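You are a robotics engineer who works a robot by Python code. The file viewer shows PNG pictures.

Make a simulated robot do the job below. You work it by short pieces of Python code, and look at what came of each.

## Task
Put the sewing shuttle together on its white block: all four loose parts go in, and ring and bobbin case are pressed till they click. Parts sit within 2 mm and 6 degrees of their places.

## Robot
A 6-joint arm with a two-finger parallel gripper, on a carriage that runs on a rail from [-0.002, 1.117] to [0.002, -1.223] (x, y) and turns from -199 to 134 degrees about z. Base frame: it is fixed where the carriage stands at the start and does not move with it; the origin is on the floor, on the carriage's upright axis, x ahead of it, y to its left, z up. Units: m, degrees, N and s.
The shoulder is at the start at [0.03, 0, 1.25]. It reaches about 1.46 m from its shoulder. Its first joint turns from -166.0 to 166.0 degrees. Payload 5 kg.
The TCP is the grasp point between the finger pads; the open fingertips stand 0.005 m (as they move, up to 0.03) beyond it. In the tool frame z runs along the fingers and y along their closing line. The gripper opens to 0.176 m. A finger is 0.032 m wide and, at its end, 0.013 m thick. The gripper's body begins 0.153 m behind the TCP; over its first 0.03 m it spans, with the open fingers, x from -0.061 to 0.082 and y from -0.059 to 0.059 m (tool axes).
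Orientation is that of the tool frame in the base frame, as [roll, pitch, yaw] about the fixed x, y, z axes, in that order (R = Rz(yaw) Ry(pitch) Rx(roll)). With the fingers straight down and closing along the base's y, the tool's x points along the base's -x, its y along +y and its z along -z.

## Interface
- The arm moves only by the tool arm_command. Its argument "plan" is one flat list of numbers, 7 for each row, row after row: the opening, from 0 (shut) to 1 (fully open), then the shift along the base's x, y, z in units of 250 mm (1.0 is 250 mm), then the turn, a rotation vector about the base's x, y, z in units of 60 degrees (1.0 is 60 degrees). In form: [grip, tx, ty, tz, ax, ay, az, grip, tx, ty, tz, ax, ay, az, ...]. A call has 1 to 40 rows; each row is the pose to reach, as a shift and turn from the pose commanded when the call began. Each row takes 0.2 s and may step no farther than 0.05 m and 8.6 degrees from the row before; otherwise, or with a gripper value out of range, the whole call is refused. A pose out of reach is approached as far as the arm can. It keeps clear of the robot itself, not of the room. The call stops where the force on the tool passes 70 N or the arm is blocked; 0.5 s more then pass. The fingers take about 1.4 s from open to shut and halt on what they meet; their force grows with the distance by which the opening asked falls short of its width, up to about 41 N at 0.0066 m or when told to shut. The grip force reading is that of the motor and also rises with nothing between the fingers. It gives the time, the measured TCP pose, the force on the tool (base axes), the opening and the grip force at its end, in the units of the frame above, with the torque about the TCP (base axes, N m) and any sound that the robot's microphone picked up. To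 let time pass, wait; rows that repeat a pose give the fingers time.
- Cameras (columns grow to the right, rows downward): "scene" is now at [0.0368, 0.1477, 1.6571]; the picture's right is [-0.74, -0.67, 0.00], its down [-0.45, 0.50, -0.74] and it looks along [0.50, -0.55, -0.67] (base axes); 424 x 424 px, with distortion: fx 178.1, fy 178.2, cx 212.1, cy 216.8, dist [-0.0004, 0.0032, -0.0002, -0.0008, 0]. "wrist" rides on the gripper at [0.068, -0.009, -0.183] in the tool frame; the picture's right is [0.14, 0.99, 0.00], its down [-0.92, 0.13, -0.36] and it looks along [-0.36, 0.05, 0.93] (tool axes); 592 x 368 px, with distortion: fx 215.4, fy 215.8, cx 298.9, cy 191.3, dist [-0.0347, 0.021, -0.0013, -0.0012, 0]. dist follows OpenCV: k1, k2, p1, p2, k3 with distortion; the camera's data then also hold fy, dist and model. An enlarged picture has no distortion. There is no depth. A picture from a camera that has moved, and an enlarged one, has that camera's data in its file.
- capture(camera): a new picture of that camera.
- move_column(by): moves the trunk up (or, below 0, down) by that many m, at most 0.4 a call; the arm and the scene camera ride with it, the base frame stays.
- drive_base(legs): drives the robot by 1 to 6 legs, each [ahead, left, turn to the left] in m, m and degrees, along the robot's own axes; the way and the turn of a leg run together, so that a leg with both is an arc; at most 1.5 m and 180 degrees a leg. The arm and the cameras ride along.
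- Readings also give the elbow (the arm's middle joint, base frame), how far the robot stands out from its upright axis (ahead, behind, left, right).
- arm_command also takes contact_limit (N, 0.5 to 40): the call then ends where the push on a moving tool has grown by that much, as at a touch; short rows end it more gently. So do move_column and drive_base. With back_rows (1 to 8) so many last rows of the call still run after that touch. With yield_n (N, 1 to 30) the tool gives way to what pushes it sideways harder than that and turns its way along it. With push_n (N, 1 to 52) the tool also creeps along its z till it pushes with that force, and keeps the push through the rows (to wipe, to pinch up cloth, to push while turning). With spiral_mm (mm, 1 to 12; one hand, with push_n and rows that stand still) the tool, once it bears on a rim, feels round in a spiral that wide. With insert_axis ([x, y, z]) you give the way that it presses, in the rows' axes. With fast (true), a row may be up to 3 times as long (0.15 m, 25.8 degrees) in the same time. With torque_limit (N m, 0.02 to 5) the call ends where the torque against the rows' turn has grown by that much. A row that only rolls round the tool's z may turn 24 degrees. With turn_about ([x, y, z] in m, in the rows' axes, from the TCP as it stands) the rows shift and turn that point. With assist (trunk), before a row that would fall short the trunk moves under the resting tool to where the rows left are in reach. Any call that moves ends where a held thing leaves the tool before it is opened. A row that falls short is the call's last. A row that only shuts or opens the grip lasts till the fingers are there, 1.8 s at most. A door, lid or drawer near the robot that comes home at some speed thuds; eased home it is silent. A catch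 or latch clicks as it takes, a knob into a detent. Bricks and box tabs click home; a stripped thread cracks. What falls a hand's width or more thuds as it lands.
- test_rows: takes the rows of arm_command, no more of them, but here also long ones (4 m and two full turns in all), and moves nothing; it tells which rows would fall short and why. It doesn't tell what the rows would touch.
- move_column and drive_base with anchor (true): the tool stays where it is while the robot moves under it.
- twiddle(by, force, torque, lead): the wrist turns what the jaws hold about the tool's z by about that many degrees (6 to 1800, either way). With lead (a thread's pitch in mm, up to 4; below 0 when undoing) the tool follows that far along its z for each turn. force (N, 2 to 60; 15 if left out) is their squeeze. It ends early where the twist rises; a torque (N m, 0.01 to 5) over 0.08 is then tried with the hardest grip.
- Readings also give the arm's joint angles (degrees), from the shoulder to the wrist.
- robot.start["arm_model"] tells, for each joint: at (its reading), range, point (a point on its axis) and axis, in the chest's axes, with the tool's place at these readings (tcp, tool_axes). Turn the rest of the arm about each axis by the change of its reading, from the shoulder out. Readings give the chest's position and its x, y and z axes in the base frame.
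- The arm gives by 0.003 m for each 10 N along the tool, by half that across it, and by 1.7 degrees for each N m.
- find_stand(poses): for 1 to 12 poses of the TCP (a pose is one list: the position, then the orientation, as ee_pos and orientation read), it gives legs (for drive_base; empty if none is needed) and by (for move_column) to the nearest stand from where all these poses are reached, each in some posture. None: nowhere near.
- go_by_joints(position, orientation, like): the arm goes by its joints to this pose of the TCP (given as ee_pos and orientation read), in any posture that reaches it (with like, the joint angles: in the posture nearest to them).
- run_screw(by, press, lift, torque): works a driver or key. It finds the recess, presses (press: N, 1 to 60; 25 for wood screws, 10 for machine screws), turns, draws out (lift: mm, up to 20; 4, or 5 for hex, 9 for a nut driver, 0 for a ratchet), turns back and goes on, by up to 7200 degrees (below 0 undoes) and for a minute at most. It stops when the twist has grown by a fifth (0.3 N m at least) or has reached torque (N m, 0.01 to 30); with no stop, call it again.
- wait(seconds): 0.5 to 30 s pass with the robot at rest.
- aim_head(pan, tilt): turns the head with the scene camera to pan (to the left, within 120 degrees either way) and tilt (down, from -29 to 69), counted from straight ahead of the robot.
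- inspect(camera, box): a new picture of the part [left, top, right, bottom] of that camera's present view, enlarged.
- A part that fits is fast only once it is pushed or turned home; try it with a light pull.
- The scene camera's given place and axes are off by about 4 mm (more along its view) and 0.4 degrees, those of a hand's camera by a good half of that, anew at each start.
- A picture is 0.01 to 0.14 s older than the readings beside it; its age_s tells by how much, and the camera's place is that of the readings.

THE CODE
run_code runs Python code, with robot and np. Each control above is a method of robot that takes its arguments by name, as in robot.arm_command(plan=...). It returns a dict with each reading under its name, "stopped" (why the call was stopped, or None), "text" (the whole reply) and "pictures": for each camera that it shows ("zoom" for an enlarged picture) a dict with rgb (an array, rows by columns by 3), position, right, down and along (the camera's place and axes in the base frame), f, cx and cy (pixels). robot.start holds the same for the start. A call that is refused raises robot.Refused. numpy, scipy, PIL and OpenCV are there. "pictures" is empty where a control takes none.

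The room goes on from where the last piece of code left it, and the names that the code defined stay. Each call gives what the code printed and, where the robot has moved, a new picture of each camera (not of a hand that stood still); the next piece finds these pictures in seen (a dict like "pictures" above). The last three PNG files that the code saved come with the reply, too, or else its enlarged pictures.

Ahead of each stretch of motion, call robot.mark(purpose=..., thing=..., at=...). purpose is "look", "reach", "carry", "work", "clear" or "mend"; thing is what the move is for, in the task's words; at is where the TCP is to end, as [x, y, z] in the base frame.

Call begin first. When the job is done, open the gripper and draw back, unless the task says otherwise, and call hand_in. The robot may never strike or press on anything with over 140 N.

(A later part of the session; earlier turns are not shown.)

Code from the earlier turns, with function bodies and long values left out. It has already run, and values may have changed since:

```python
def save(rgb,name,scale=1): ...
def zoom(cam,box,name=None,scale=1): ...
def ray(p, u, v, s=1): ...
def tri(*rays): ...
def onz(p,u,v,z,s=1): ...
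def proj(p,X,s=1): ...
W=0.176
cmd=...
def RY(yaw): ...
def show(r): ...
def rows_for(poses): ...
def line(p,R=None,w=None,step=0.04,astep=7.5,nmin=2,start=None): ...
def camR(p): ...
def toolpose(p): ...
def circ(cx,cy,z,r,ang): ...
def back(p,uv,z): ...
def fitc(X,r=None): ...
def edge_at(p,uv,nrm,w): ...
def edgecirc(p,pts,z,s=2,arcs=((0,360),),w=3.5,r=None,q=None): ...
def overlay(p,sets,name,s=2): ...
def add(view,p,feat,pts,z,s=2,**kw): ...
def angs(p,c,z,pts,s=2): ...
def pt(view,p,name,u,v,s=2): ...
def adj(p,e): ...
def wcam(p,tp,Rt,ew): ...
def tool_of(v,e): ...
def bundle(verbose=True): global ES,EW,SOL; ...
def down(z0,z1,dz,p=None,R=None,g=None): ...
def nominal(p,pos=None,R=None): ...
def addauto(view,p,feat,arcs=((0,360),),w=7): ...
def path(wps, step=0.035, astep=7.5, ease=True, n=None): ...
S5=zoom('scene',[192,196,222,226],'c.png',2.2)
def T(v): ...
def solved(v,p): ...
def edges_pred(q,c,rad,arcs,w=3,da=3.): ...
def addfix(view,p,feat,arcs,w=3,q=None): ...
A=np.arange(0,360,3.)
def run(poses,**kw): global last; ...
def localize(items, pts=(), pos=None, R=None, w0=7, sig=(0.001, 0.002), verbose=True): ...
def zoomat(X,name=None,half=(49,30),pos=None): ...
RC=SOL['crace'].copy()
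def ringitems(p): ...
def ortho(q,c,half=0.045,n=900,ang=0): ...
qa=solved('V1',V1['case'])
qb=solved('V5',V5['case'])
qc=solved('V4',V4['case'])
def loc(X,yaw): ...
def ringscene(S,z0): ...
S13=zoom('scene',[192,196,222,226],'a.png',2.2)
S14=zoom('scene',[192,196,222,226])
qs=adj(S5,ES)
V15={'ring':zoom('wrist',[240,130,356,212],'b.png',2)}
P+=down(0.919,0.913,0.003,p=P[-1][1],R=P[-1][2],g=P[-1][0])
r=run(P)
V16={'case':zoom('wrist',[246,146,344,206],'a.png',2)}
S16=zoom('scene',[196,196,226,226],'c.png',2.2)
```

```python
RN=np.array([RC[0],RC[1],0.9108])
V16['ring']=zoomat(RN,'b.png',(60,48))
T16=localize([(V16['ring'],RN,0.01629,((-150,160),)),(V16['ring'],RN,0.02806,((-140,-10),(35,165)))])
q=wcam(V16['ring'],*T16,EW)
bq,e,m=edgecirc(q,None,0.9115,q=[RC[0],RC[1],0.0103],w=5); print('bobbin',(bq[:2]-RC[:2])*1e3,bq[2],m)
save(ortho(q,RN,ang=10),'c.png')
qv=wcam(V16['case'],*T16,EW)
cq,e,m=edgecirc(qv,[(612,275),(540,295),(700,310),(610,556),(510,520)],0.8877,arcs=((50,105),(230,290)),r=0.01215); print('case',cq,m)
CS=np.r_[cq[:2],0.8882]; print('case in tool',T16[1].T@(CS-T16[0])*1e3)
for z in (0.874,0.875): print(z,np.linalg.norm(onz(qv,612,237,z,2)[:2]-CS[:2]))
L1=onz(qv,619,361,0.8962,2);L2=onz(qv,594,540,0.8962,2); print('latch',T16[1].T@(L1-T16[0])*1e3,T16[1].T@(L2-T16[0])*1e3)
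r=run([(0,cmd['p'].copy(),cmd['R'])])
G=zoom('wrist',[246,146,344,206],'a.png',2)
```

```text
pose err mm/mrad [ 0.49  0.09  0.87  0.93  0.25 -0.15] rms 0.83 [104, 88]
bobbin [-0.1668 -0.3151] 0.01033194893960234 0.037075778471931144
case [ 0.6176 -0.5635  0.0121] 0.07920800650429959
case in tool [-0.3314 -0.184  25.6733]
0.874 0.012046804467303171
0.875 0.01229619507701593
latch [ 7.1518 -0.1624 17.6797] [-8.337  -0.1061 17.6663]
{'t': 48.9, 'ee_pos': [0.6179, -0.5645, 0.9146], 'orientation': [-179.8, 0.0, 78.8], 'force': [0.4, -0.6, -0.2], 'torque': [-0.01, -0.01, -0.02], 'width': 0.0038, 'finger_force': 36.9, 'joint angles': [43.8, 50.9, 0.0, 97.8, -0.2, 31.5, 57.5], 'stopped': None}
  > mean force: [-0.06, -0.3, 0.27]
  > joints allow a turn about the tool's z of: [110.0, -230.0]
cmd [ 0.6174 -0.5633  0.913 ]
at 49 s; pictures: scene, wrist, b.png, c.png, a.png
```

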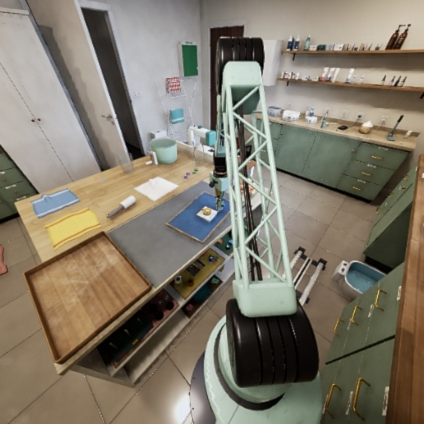

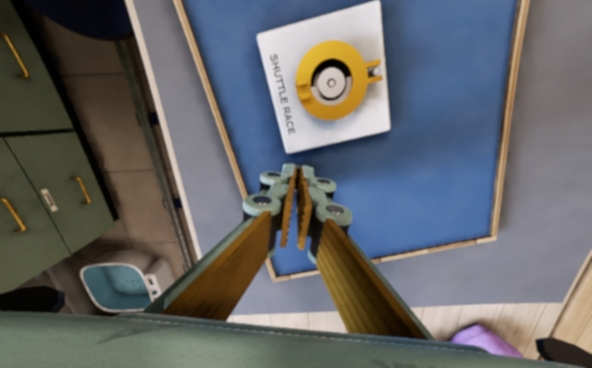

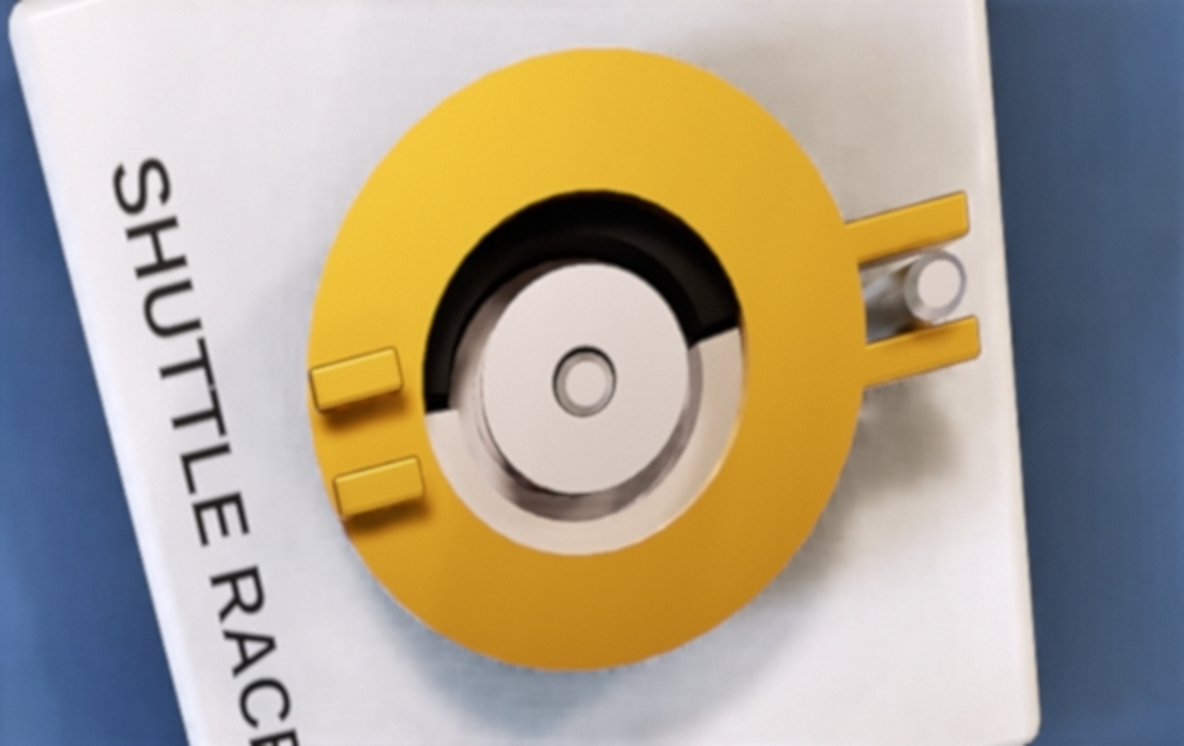

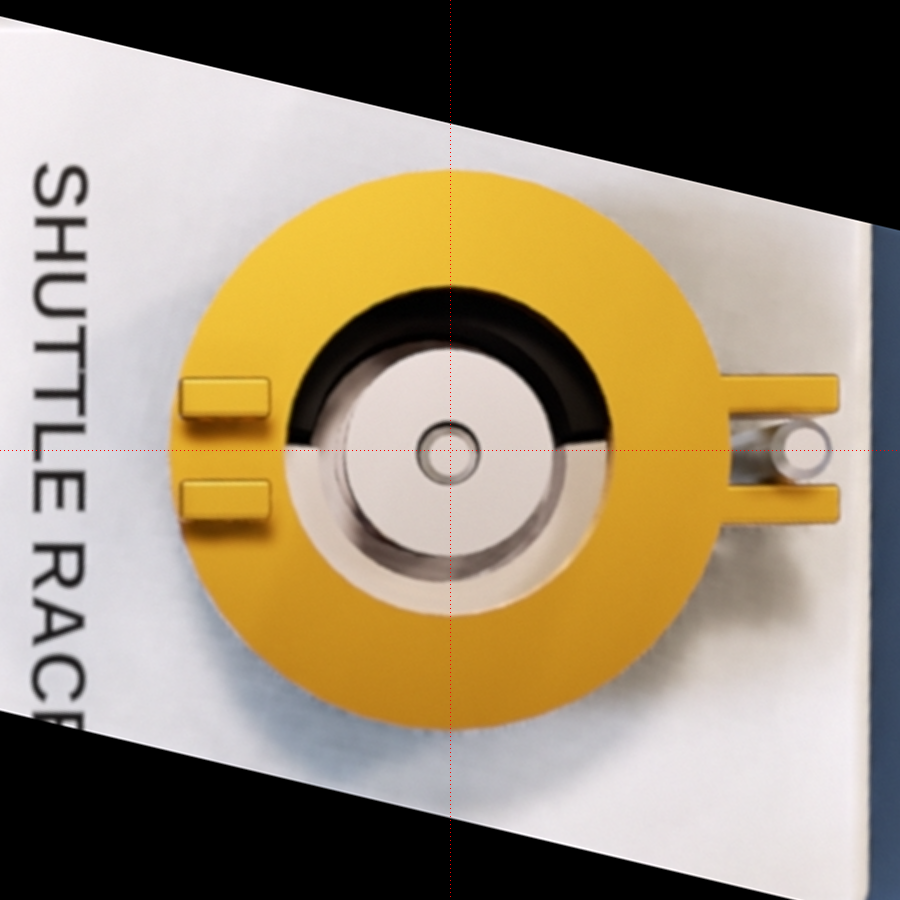

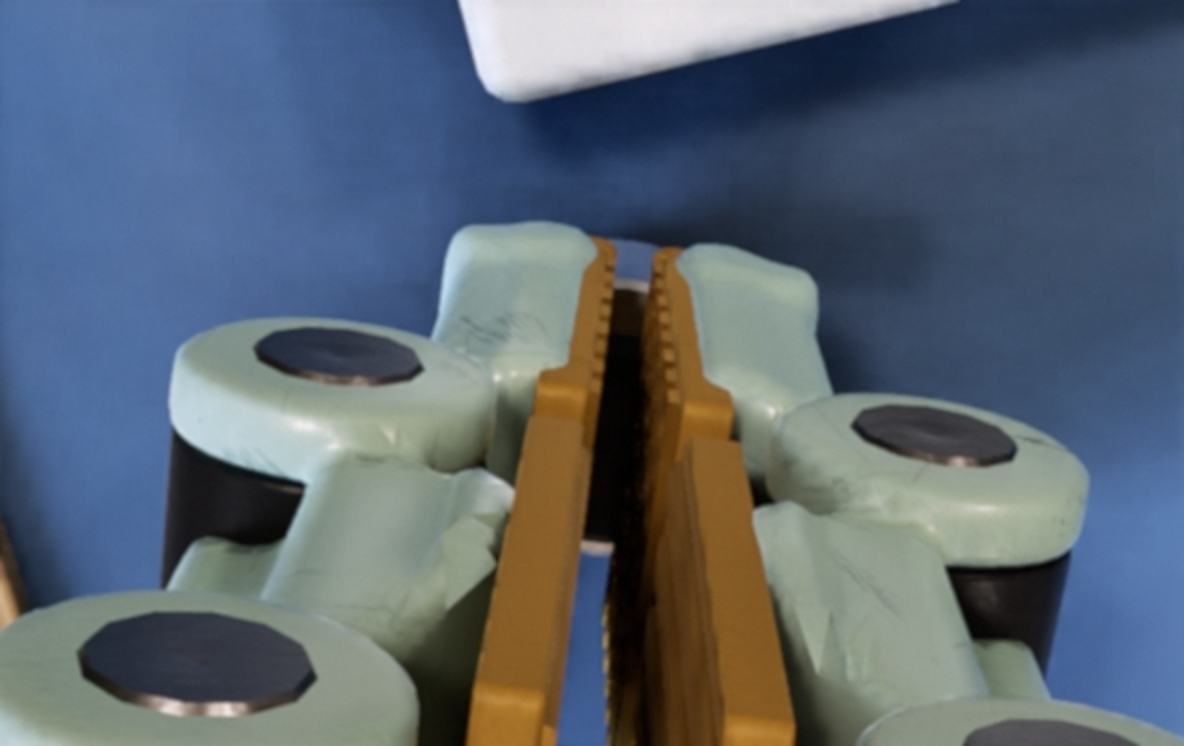

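```python
BN=np.r_[bq[:2],0.9115]; ct=np.array([-0.00045,0,0.0393])
robot.mark(purpose='carry',thing='bobbin case',at=[0.6503,-0.4793,0.939])
P=path([(0.6174,-0.5633,0.936,78.6,0),(0.621,-0.554,0.962,103,0),(0.635,-0.518,0.970,190,0),(0.6497,-0.481,0.965,274,0),(0.6503,-0.4793,0.960,280.0,0)],step=0.02,astep=7.3)
P+=down(0.96,0.9533,0.003,p=P[-1][1],R=P[-1][2],g=0)
print(len(P),max((P[i+1][2]*P[i][2].inv()).magnitude()*57.3 for i in range(len(P)-1)))
t=robot.test_rows(plan=rows_for(P))['text'];print(t)
assert 'every row' in t
r=run(P)
V17={'ring':zoom('wrist',[246,140,344,200],'a.png',2)}
V17['blk']=zoom('wrist',[230,110,360,230],'b.png',2)
S17=zoom('scene',[192,196,222,226],'c.png',2.2)
```

```text
38 8.18310579222755
would fall short: row 31, 32, 33, 34, 35, 36, 37, 38 (row 31: joint 6 at its end (1 is at the shoulder); short by 0.002 m and 65.0 degrees; another posture of the arm reaches the last pose; with assist the robot looks for a place from which the rows are in reach)
Traceback (most recent call last):
  File "code38", line 7, in <module>
    assert 'every row' in t
           ^^^^^^^^^^^^^^^^
AssertionError
at 49 s; pictures: scene, wrist
```

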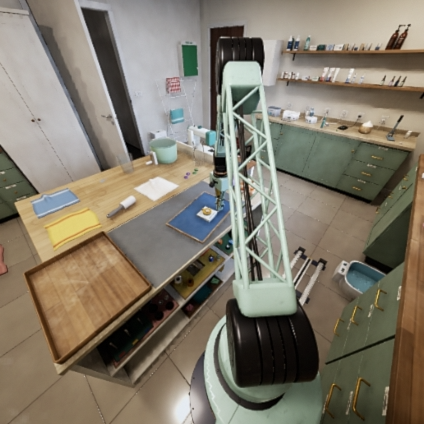

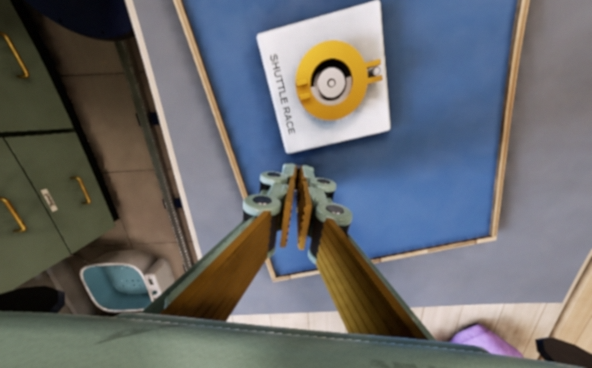

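```python
def rows_for(poses):
    plan=[];prev=np.zeros(3)
    for g,p,R in poses:
        rv=(R*cmd['R'].inv()).as_rotvec(degrees=True); n=np.linalg.norm(rv)
        if n>1:
            alt=rv/n*(n-360)
            if np.linalg.norm(alt-prev)<np.linalg.norm(rv-prev): rv=alt
        prev=rv
        plan+= [float(np.clip(g,0,1))]+list((np.array(p)-cmd['p'])/0.25)+list(rv/60)
    return [float(x) for x in plan]
t=robot.test_rows(plan=rows_for(P))['text'];print(t)
assert 'every row' in t
r=run(P)
V17={'ring':zoom('wrist',[246,140,344,200],'a.png',2)}
V17['blk']=zoom('wrist',[230,110,360,230],'b.png',2)
S17=zoom('scene',[192,196,222,226],'c.png',2.2)
```

```text
every row is in reach
{'t': 56.8, 'ee_pos': [0.6493, -0.4803, 0.9546], 'orientation': [179.8, 0.1, -79.9], 'force': [0.0, 0.8, -0.1], 'torque': [0.0, 0.06, 0.02], 'width': 0.0038, 'finger_force': 36.5, 'joint angles': [37.7, 46.4, 0.0, 102.2, 0.0, 31.6, -137.8], 'stopped': None}
  > joints allow a turn about the tool's z of: [310.0, -30.0]
cmd [ 0.6503 -0.4793  0.9533]
at 57 s; pictures: scene, wrist, a.png, b.png, c.png
```

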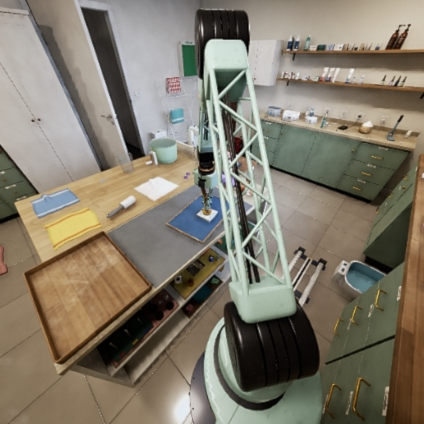

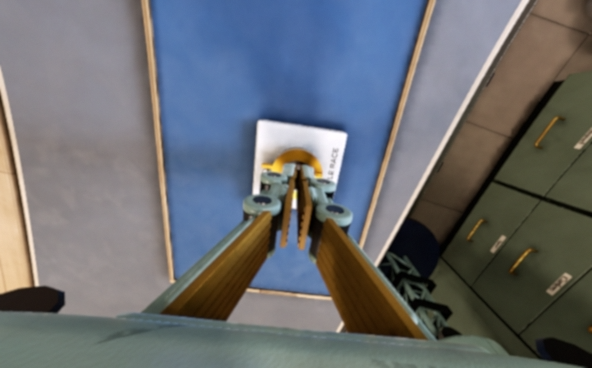

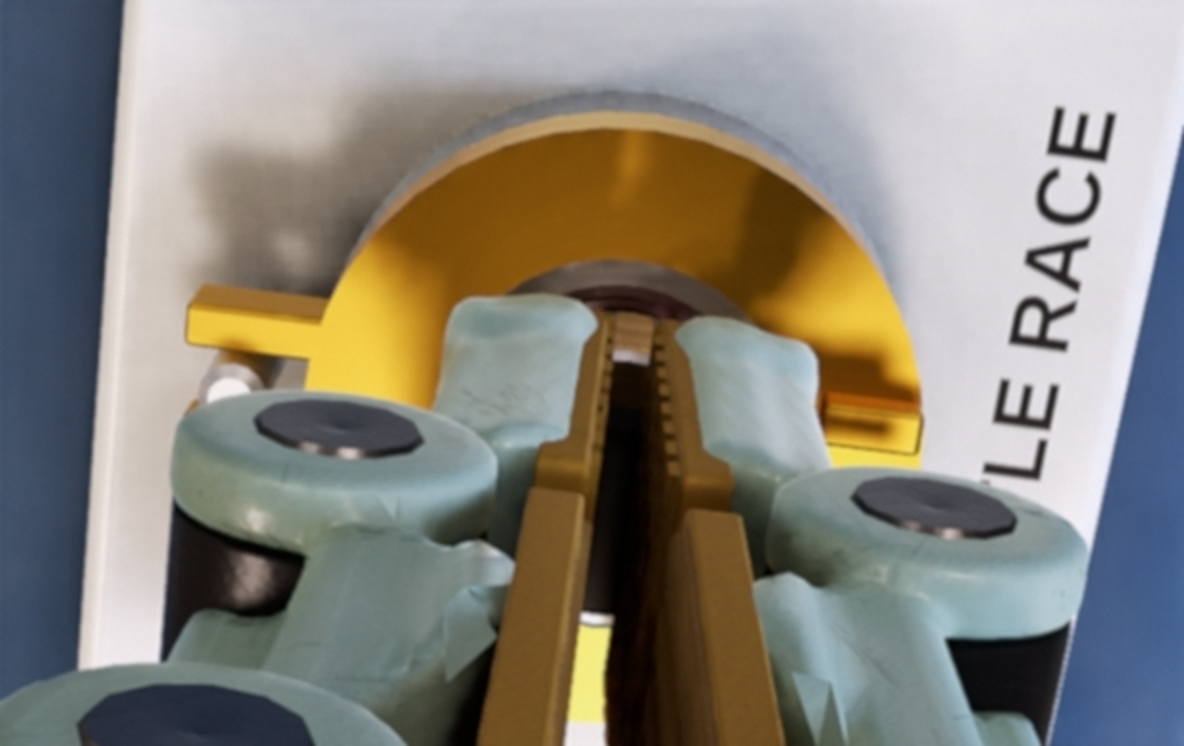

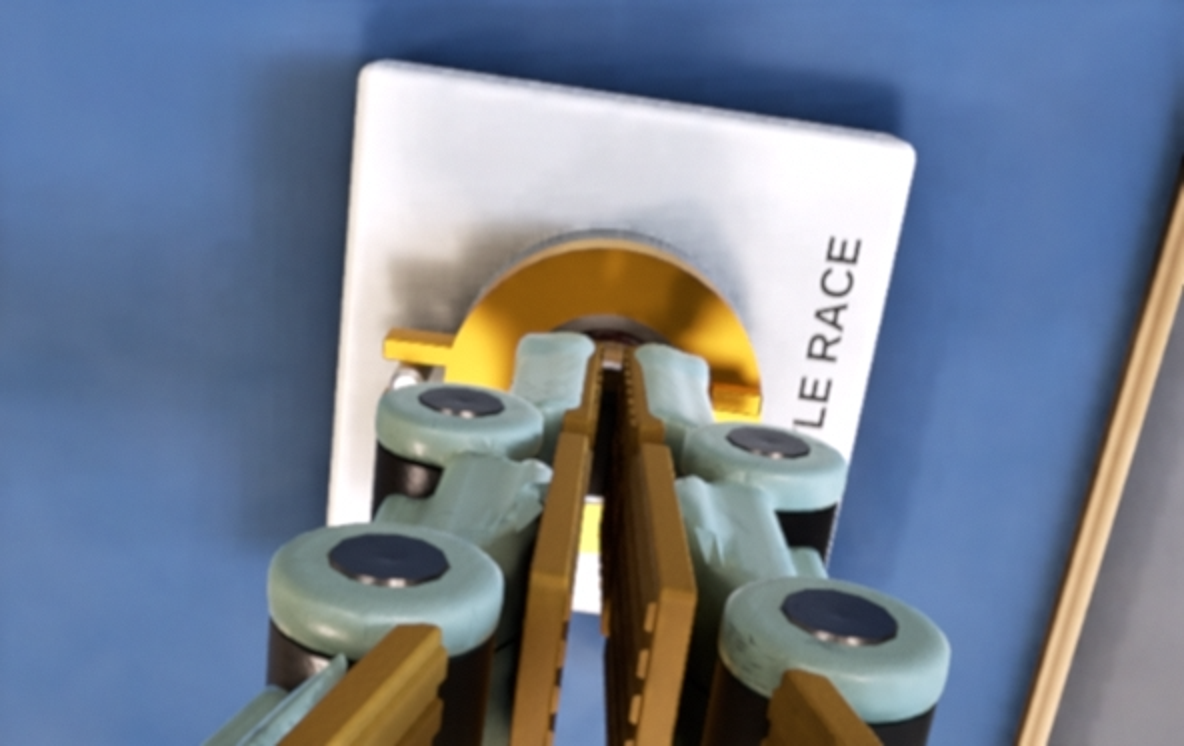

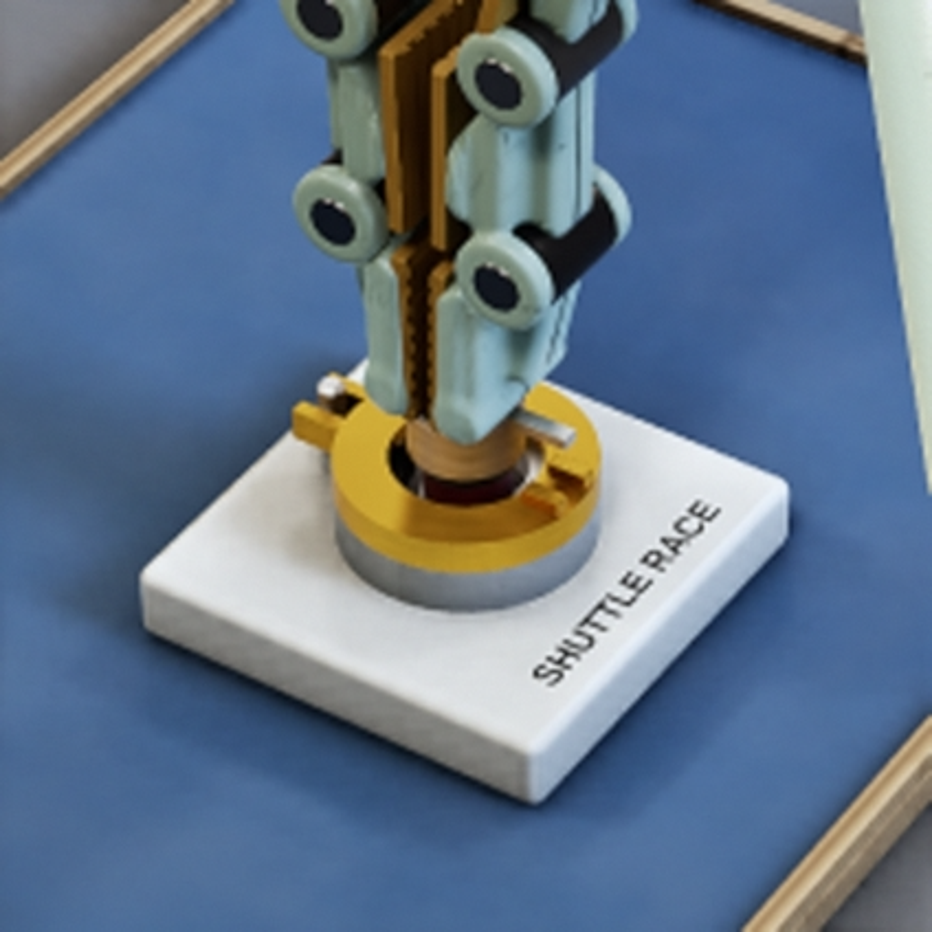

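```python
def ringtop(p): return [(p,RN,0.02806,((-150,-8),(98,102))),(p,RN,0.01629,((-115,-50),))]
T17=localize(ringtop(V17['ring']),w0=5)
cb=T17[0]+T17[1]@ct; print('case bottom - bobbin top',(cb-BN)*1e3)
q=wcam(V17['ring'],*T17,EW);qs=adj(S17,ES)
overlay(V17['ring'],[proj(q,circ(*RN,0.02806,A)),proj(q,circ(*RN,0.01629,A)),proj(q,circ(*cb,0.01215,A)),proj(q,circ(*(cb+[0,0,0.0131]),0.01215,A))],'a.png')
horn=T17[0]+T17[1]@np.array([-0.00045,0.0258,0.0265])
overlay(S17,[proj(qs,circ(*RN,0.02806,A)),proj(qs,circ(*cb,0.01215,A[::2])),proj(qs,horn)],'c.png',2.2)
```

```text
pose err mm/mrad [ 0.82 -0.5   1.92  0.29 -0.01 -0.  ] rms 0.73 [50, 22]
case bottom - bobbin top [ 0.5568 -0.387   4.4215]
at 57 s; pictures: a.png, c.png
```

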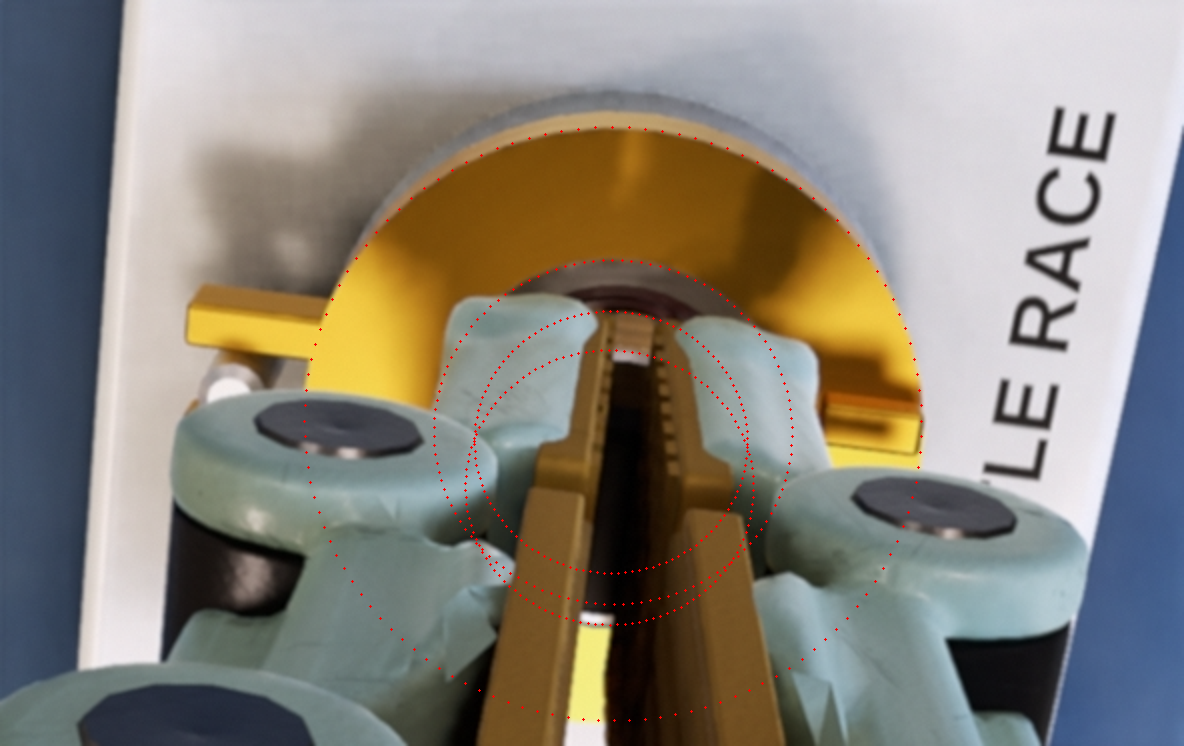

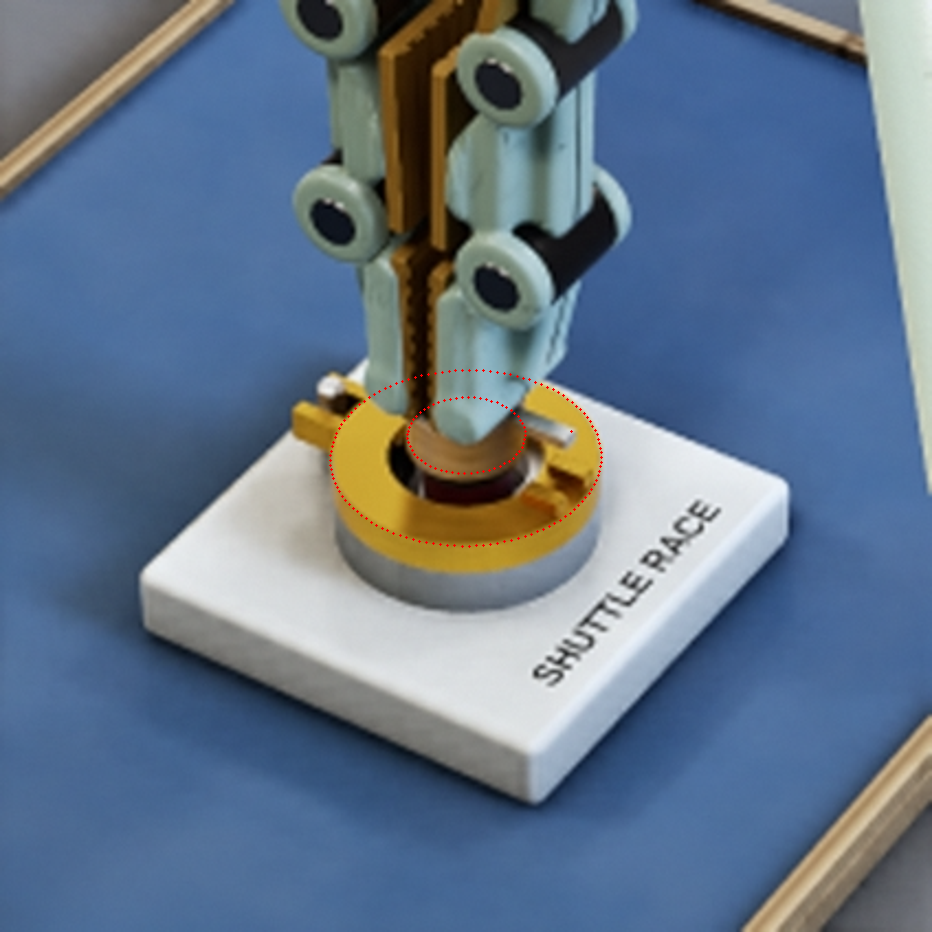

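```python
q16=wcam(V16['ring'],*T16,EW)
F1=onz(q16,981,357,RN[2],2);F2=onz(q16,978,316,RN[2],2);N1=onz(q16,331,477,RN[2]+0.004,2)
print((F1-RN)*1e3,(F2-RN)*1e3,(N1-RN)*1e3)
pts=[(V17['ring'],F2,(185,343)),(V17['ring'],N1,(918,454))]
T17=localize([(V17['ring'],RN,0.02806,((-150,-8),(97,102),(98,102),(99,102))),(V17['ring'],RN,0.01629,((-115,-50),))],pts=pts*6,w0=5,sig=(0.002,0.002))
cb=T17[0]+T17[1]@ct; print('case bottom - bobbin top',(cb-BN)*1e3)
q=wcam(V17['ring'],*T17,EW);print(proj(q,[F2,N1],2))
for z in (0.913,0.914,0.915,0.916):
    X=np.array([onz(qs,u,v,z,2.2) for u,v in [(407,447),(466,480),(525,447),(425,469),(508,469)]]); print(z,(fitc(X,0.01215)[0][:2]-BN[:2])*1e3)
print('scene bobbin',(edgecirc(adj(S16,ES),None,0.9115,q=[*BN[:2],0.0103],r=0.0103)[0][:2]-BN[:2])*1e3)
```

```text
[39.7323 -0.514   0.    ] [39.1371  3.175   0.    ] [-26.1255  -7.8506   4.    ]
pose err mm/mrad [ 0.84 -0.37  1.34 -0.96  1.49 -5.43] rms 0.75 [53, 22]
case bottom - bobbin top [ 0.5287 -0.3052  3.8348]
[[185.0716 342.4301]
 [917.5011 454.886 ]]
0.913 [ 1.2789 -1.3642]
0.914 [ 0.4729 -0.5321]
0.915 [-0.3332  0.3003]
0.916 [-1.1394  1.1334]
scene bobbin [-0.1248 -0.1688]
at 57 s; pictures: none, as the robot has not moved
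```

```python
p=np.array([0.6498,-0.4790,0.952]); R_=RY(280.3)
P=[(0,p,R_)]+down(0.952,0.947,0.001,p=p,R=R_)+down(0.947,0.943,0.002,p=p,R=R_)+down(0.943,0.937,0.001,p=p,R=R_)
r=run(P,contact_limit=5)
V18={'ring':zoom('wrist',[246,140,344,200],'a.png',2)}
S18=zoom('scene',[192,196,222,226],'c.png',2.2)
```

```text
{'t': 59.9, 'ee_pos': [0.6488, -0.4794, 0.9412], 'orientation': [179.8, 0.1, -79.4], 'force': [-0.7, 0.9, -4.5], 'torque': [-0.05, -0.04, 0.03], 'width': 0.0038, 'finger_force': 36.0, 'joint angles': [37.7, 47.3, 0.0, 102.4, 0.0, 30.4, -138.4], 'stopped': "stopped in row 13: the force on the tool changed by as much as was asked; the commanded pose now lies on the row's line, as far along as the tool got"}
  > joints allow a turn about the tool's z of: [310.0, -30.0]
  > heard: snap
  > stopped in row 13: the force on the tool changed by as much as was asked; the commanded pose now lies on the row's line, as far along as the tool got
cmd [ 0.6498 -0.479   0.9385]
at 60 s; pictures: scene, wrist, a.png, c.png
```

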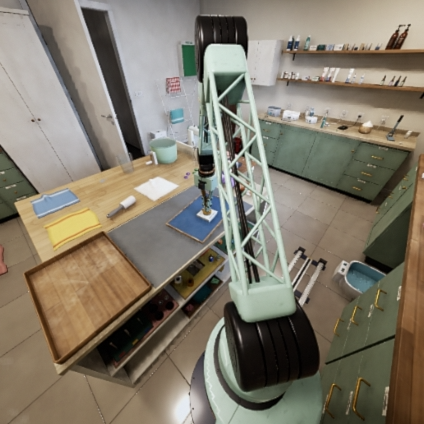

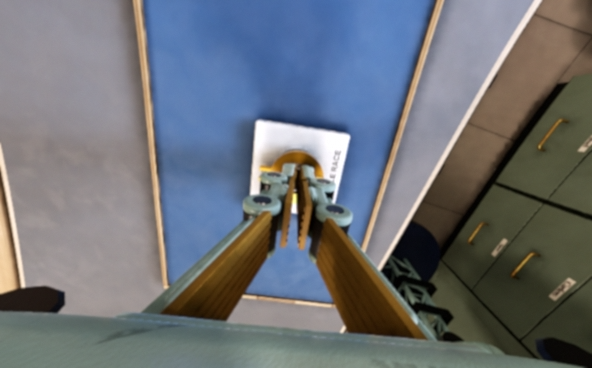

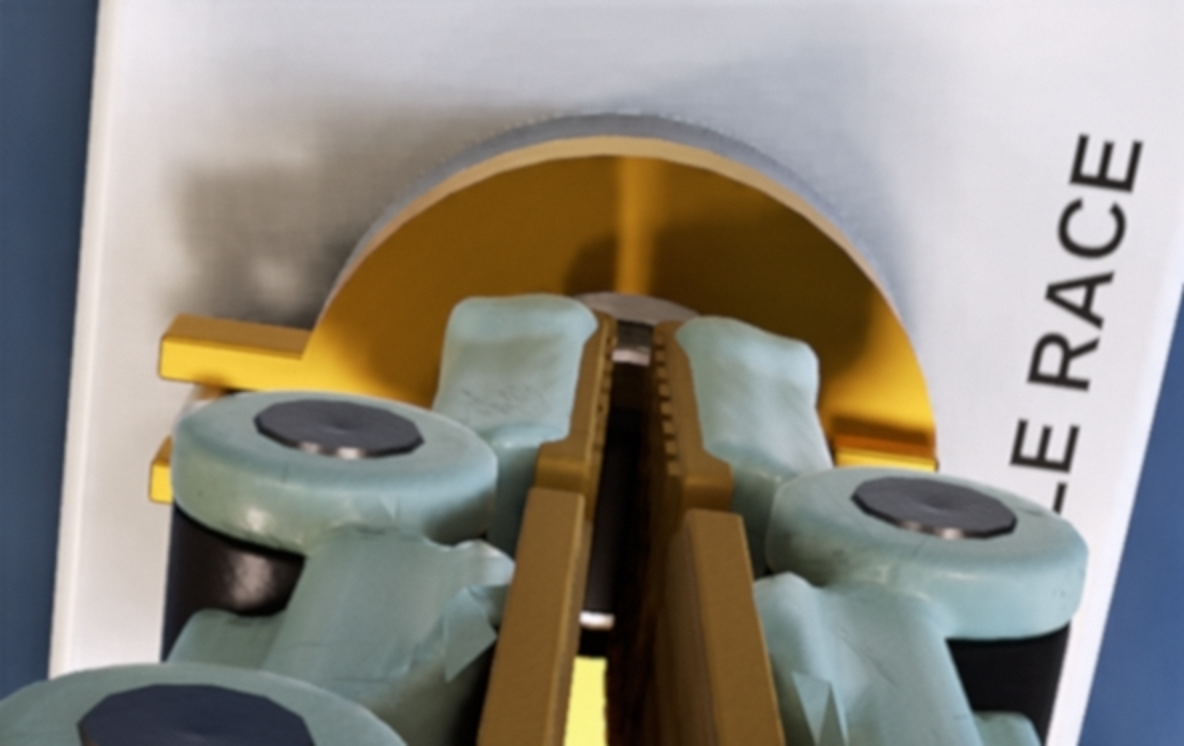

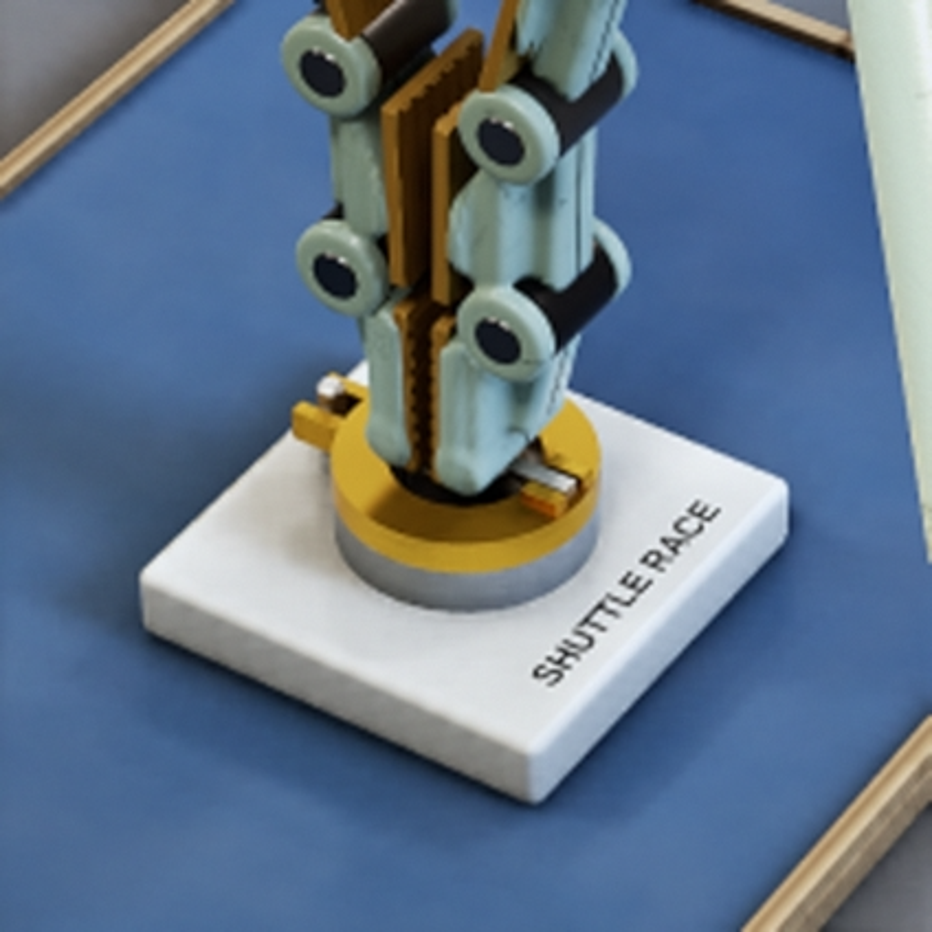

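```python
cmd['p'][2]=0.9415
robot.mark(purpose='work',thing='bobbin case',at=[0.6498,-0.479,0.9365])
P=down(0.9415,0.9365,0.0017); P+=[P[-1]]*2
r=run(P)
S19=zoom('scene',[192,196,222,226],'a.png',2.2)
P=down(0.9365,0.941,0.002); P+=[P[-1]]*2
r=run(P)
S20=zoom('scene',[192,196,222,226],'b.png',2.2)
```

```text
{'t': 61.0, 'ee_pos': [0.6489, -0.4793, 0.9411], 'orientation': [179.8, 0.1, -79.4], 'force': [-1.2, 1.3, 9.8], 'torque': [0.04, 0.02, 0.02], 'width': 0.0038, 'finger_force': 36.0, 'joint angles': [37.7, 47.4, 0.0, 102.3, 0.0, 30.4, -138.3], 'stopped': None}
  > mean force: [-1.23, 0.86, 9.81]
  > joints allow a turn about the tool's z of: [310.0, -30.0]
cmd [ 0.6498 -0.479   0.9365]
{'t': 62.1, 'ee_pos': [0.6488, -0.4794, 0.9412], 'orientation': [179.9, 0.1, -79.4], 'force': [1.9, 1.3, -0.2], 'torque': [0.03, -0.06, -0.02], 'width': 0.0038, 'finger_force': 35.6, 'joint angles': [37.8, 47.3, 0.0, 102.4, 0.2, 30.3, -138.5], 'stopped': None}
  > mean force: [1.63, 2.07, -0.59]
  > joints allow a turn about the tool's z of: [310.0, -30.0]
cmd [ 0.6498 -0.479   0.941 ]
at 62 s; pictures: scene, wrist, a.png, b.png
```

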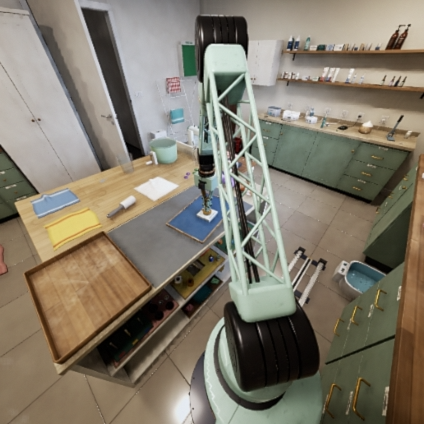

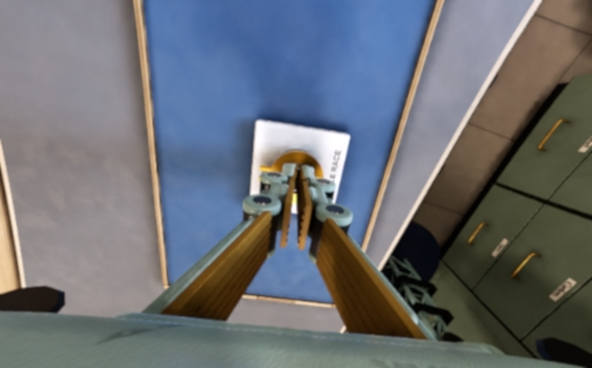

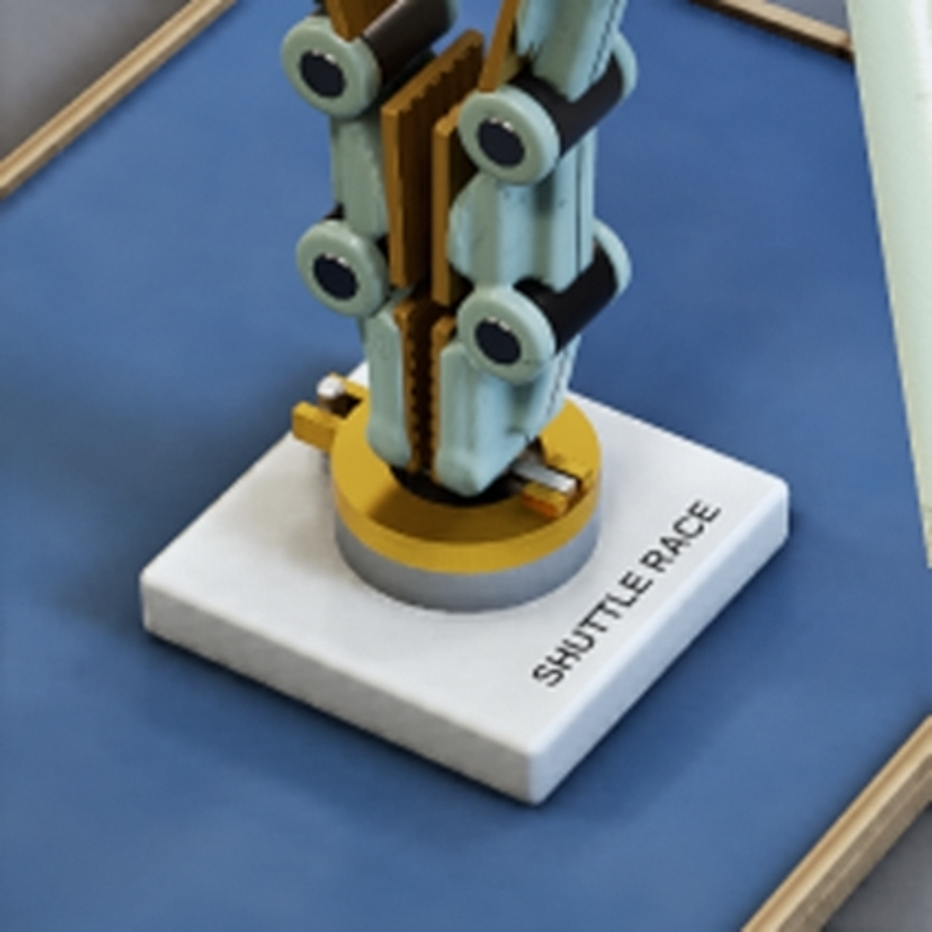

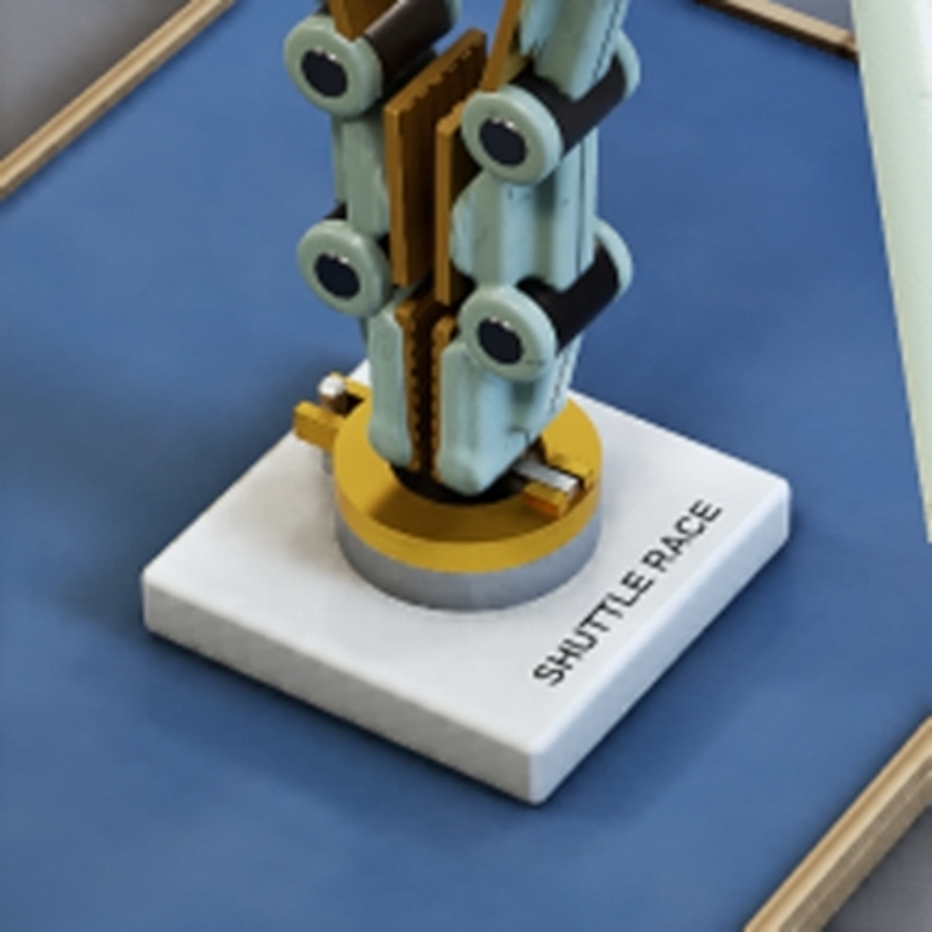

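```python
P=down(0.941,0.9418,0.002); P+=[P[-1]]*3
r=run(P)
S21=zoom('scene',[192,196,222,226],'b.png',2.2)
```

```text
{'t': 63.0, 'ee_pos': [0.6488, -0.4794, 0.9412], 'orientation': [179.8, 0.1, -79.4], 'force': [0.4, 0.9, -2.9], 'torque': [0.04, -0.03, 0.0], 'width': 0.0038, 'finger_force': 36.1, 'joint angles': [37.8, 47.3, 0.0, 102.4, 0.1, 30.4, -138.4], 'stopped': None}
  > mean force: [0.35, 1.17, -2.94]
  > joints allow a turn about the tool's z of: [310.0, -30.0]
cmd [ 0.6498 -0.479   0.9418]
at 63 s; pictures: scene, wrist, b.png
```

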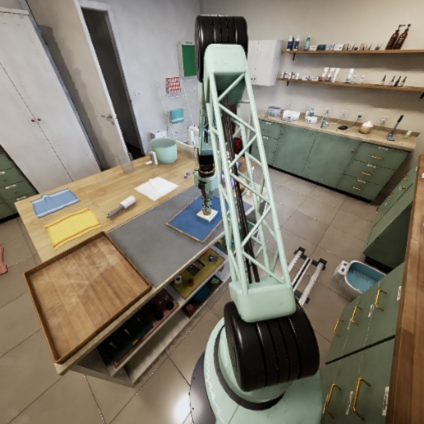

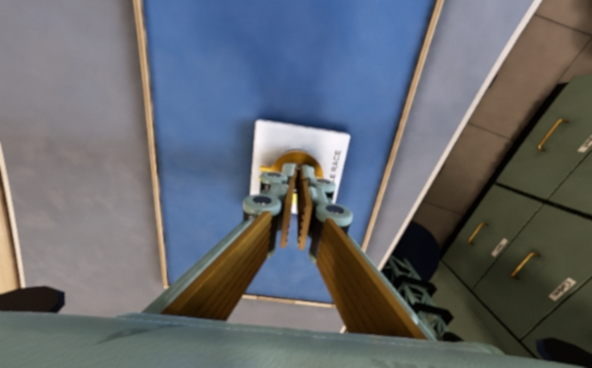

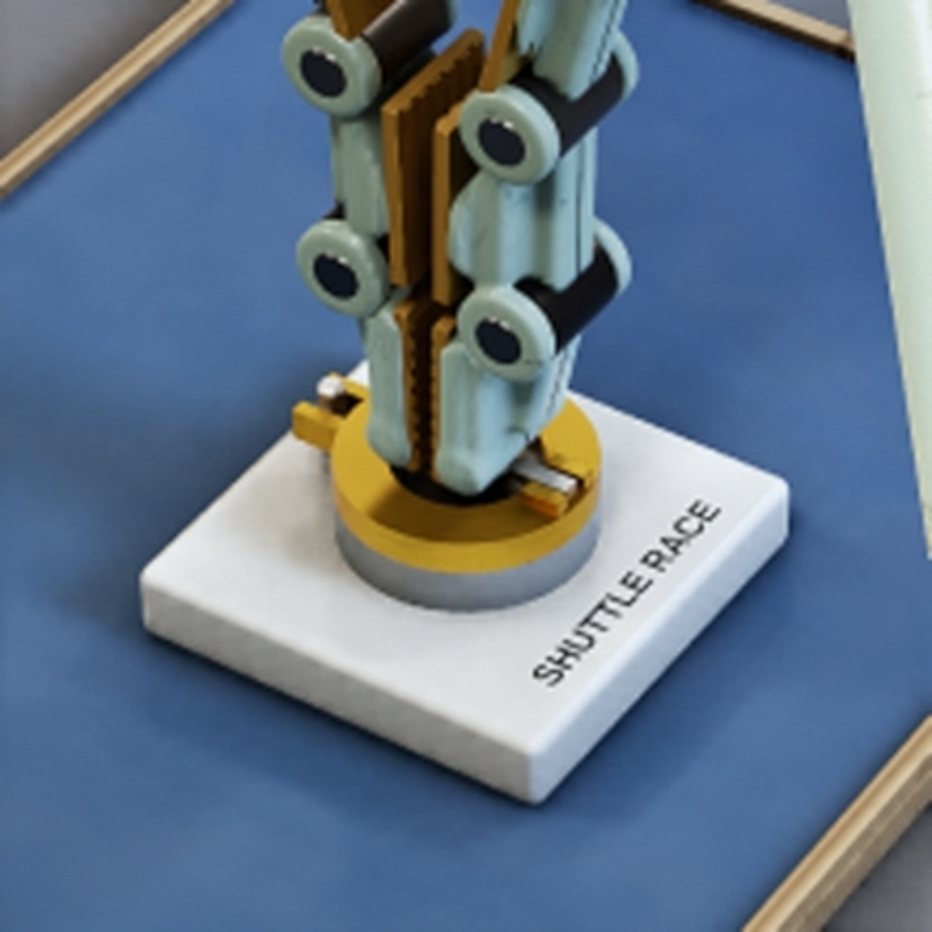

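```python
robot.mark(purpose='clear',thing='bobbin case',at=[0.6498,-0.479,1.06])
r=run([(0.0125/W,cmd['p'].copy(),cmd['R'])])
assert r['width']>0.009
r=run(path([(0.6498,-0.479,0.96,280.3,0.02),(0.6498,-0.479,1.06,280.3,0.11)],step=0.025))
VF=zoomat(RN,'a.png',(49,30))
SF=zoom('scene',[194,198,220,224],'c.png',2.2)
TF=localize([(VF,RN,0.02806,((-150,-20),(40,165))),(VF,RN,0.01629,((-150,-10),))],w0=6,sig=(0.002,0.002))
q=wcam(VF,*TF,EW); save(ortho(q,RN+[0,0,0.003],ang=10),'b.png')
```

```text
{'t': 63.6, 'ee_pos': [0.65, -0.4805, 0.9418], 'orientation': [179.8, 0.1, -79.4], 'force': [0.0, 0.3, -0.1], 'torque': [0.01, 0.02, -0.03], 'width': 0.0122, 'finger_force': 0.1, 'joint angles': [37.8, 47.3, 0.0, 102.4, 0.1, 30.5, -138.4], 'stopped': None}
  > mean force: [0.21, 0.19, -1.7]
  > joints allow a turn about the tool's z of: [310.0, -30.0]
cmd [ 0.6498 -0.479   0.9418]
{'t': 65.9, 'ee_pos': [0.6486, -0.4797, 1.0589], 'orientation': [180.0, 0.4, -79.4], 'force': [0.4, 0.3, 0.8], 'torque': [-0.01, 0.02, 0.06], 'width': 0.1101, 'finger_force': 0.1, 'joint angles': [37.9, 39.4, 0.0, 100.5, 0.2, 40.3, -138.6], 'stopped': None}
  > joints allow a turn about the tool's z of: [310.0, -30.0]
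cmd [ 0.6498 -0.479   1.06  ]
pose err mm/mrad [ 0.16 -0.02 -0.09 -0.07  0.07  0.  ] rms 0.65 [86, 47]
at 66 s; pictures: scene, wrist, a.png, c.png, b.png
```

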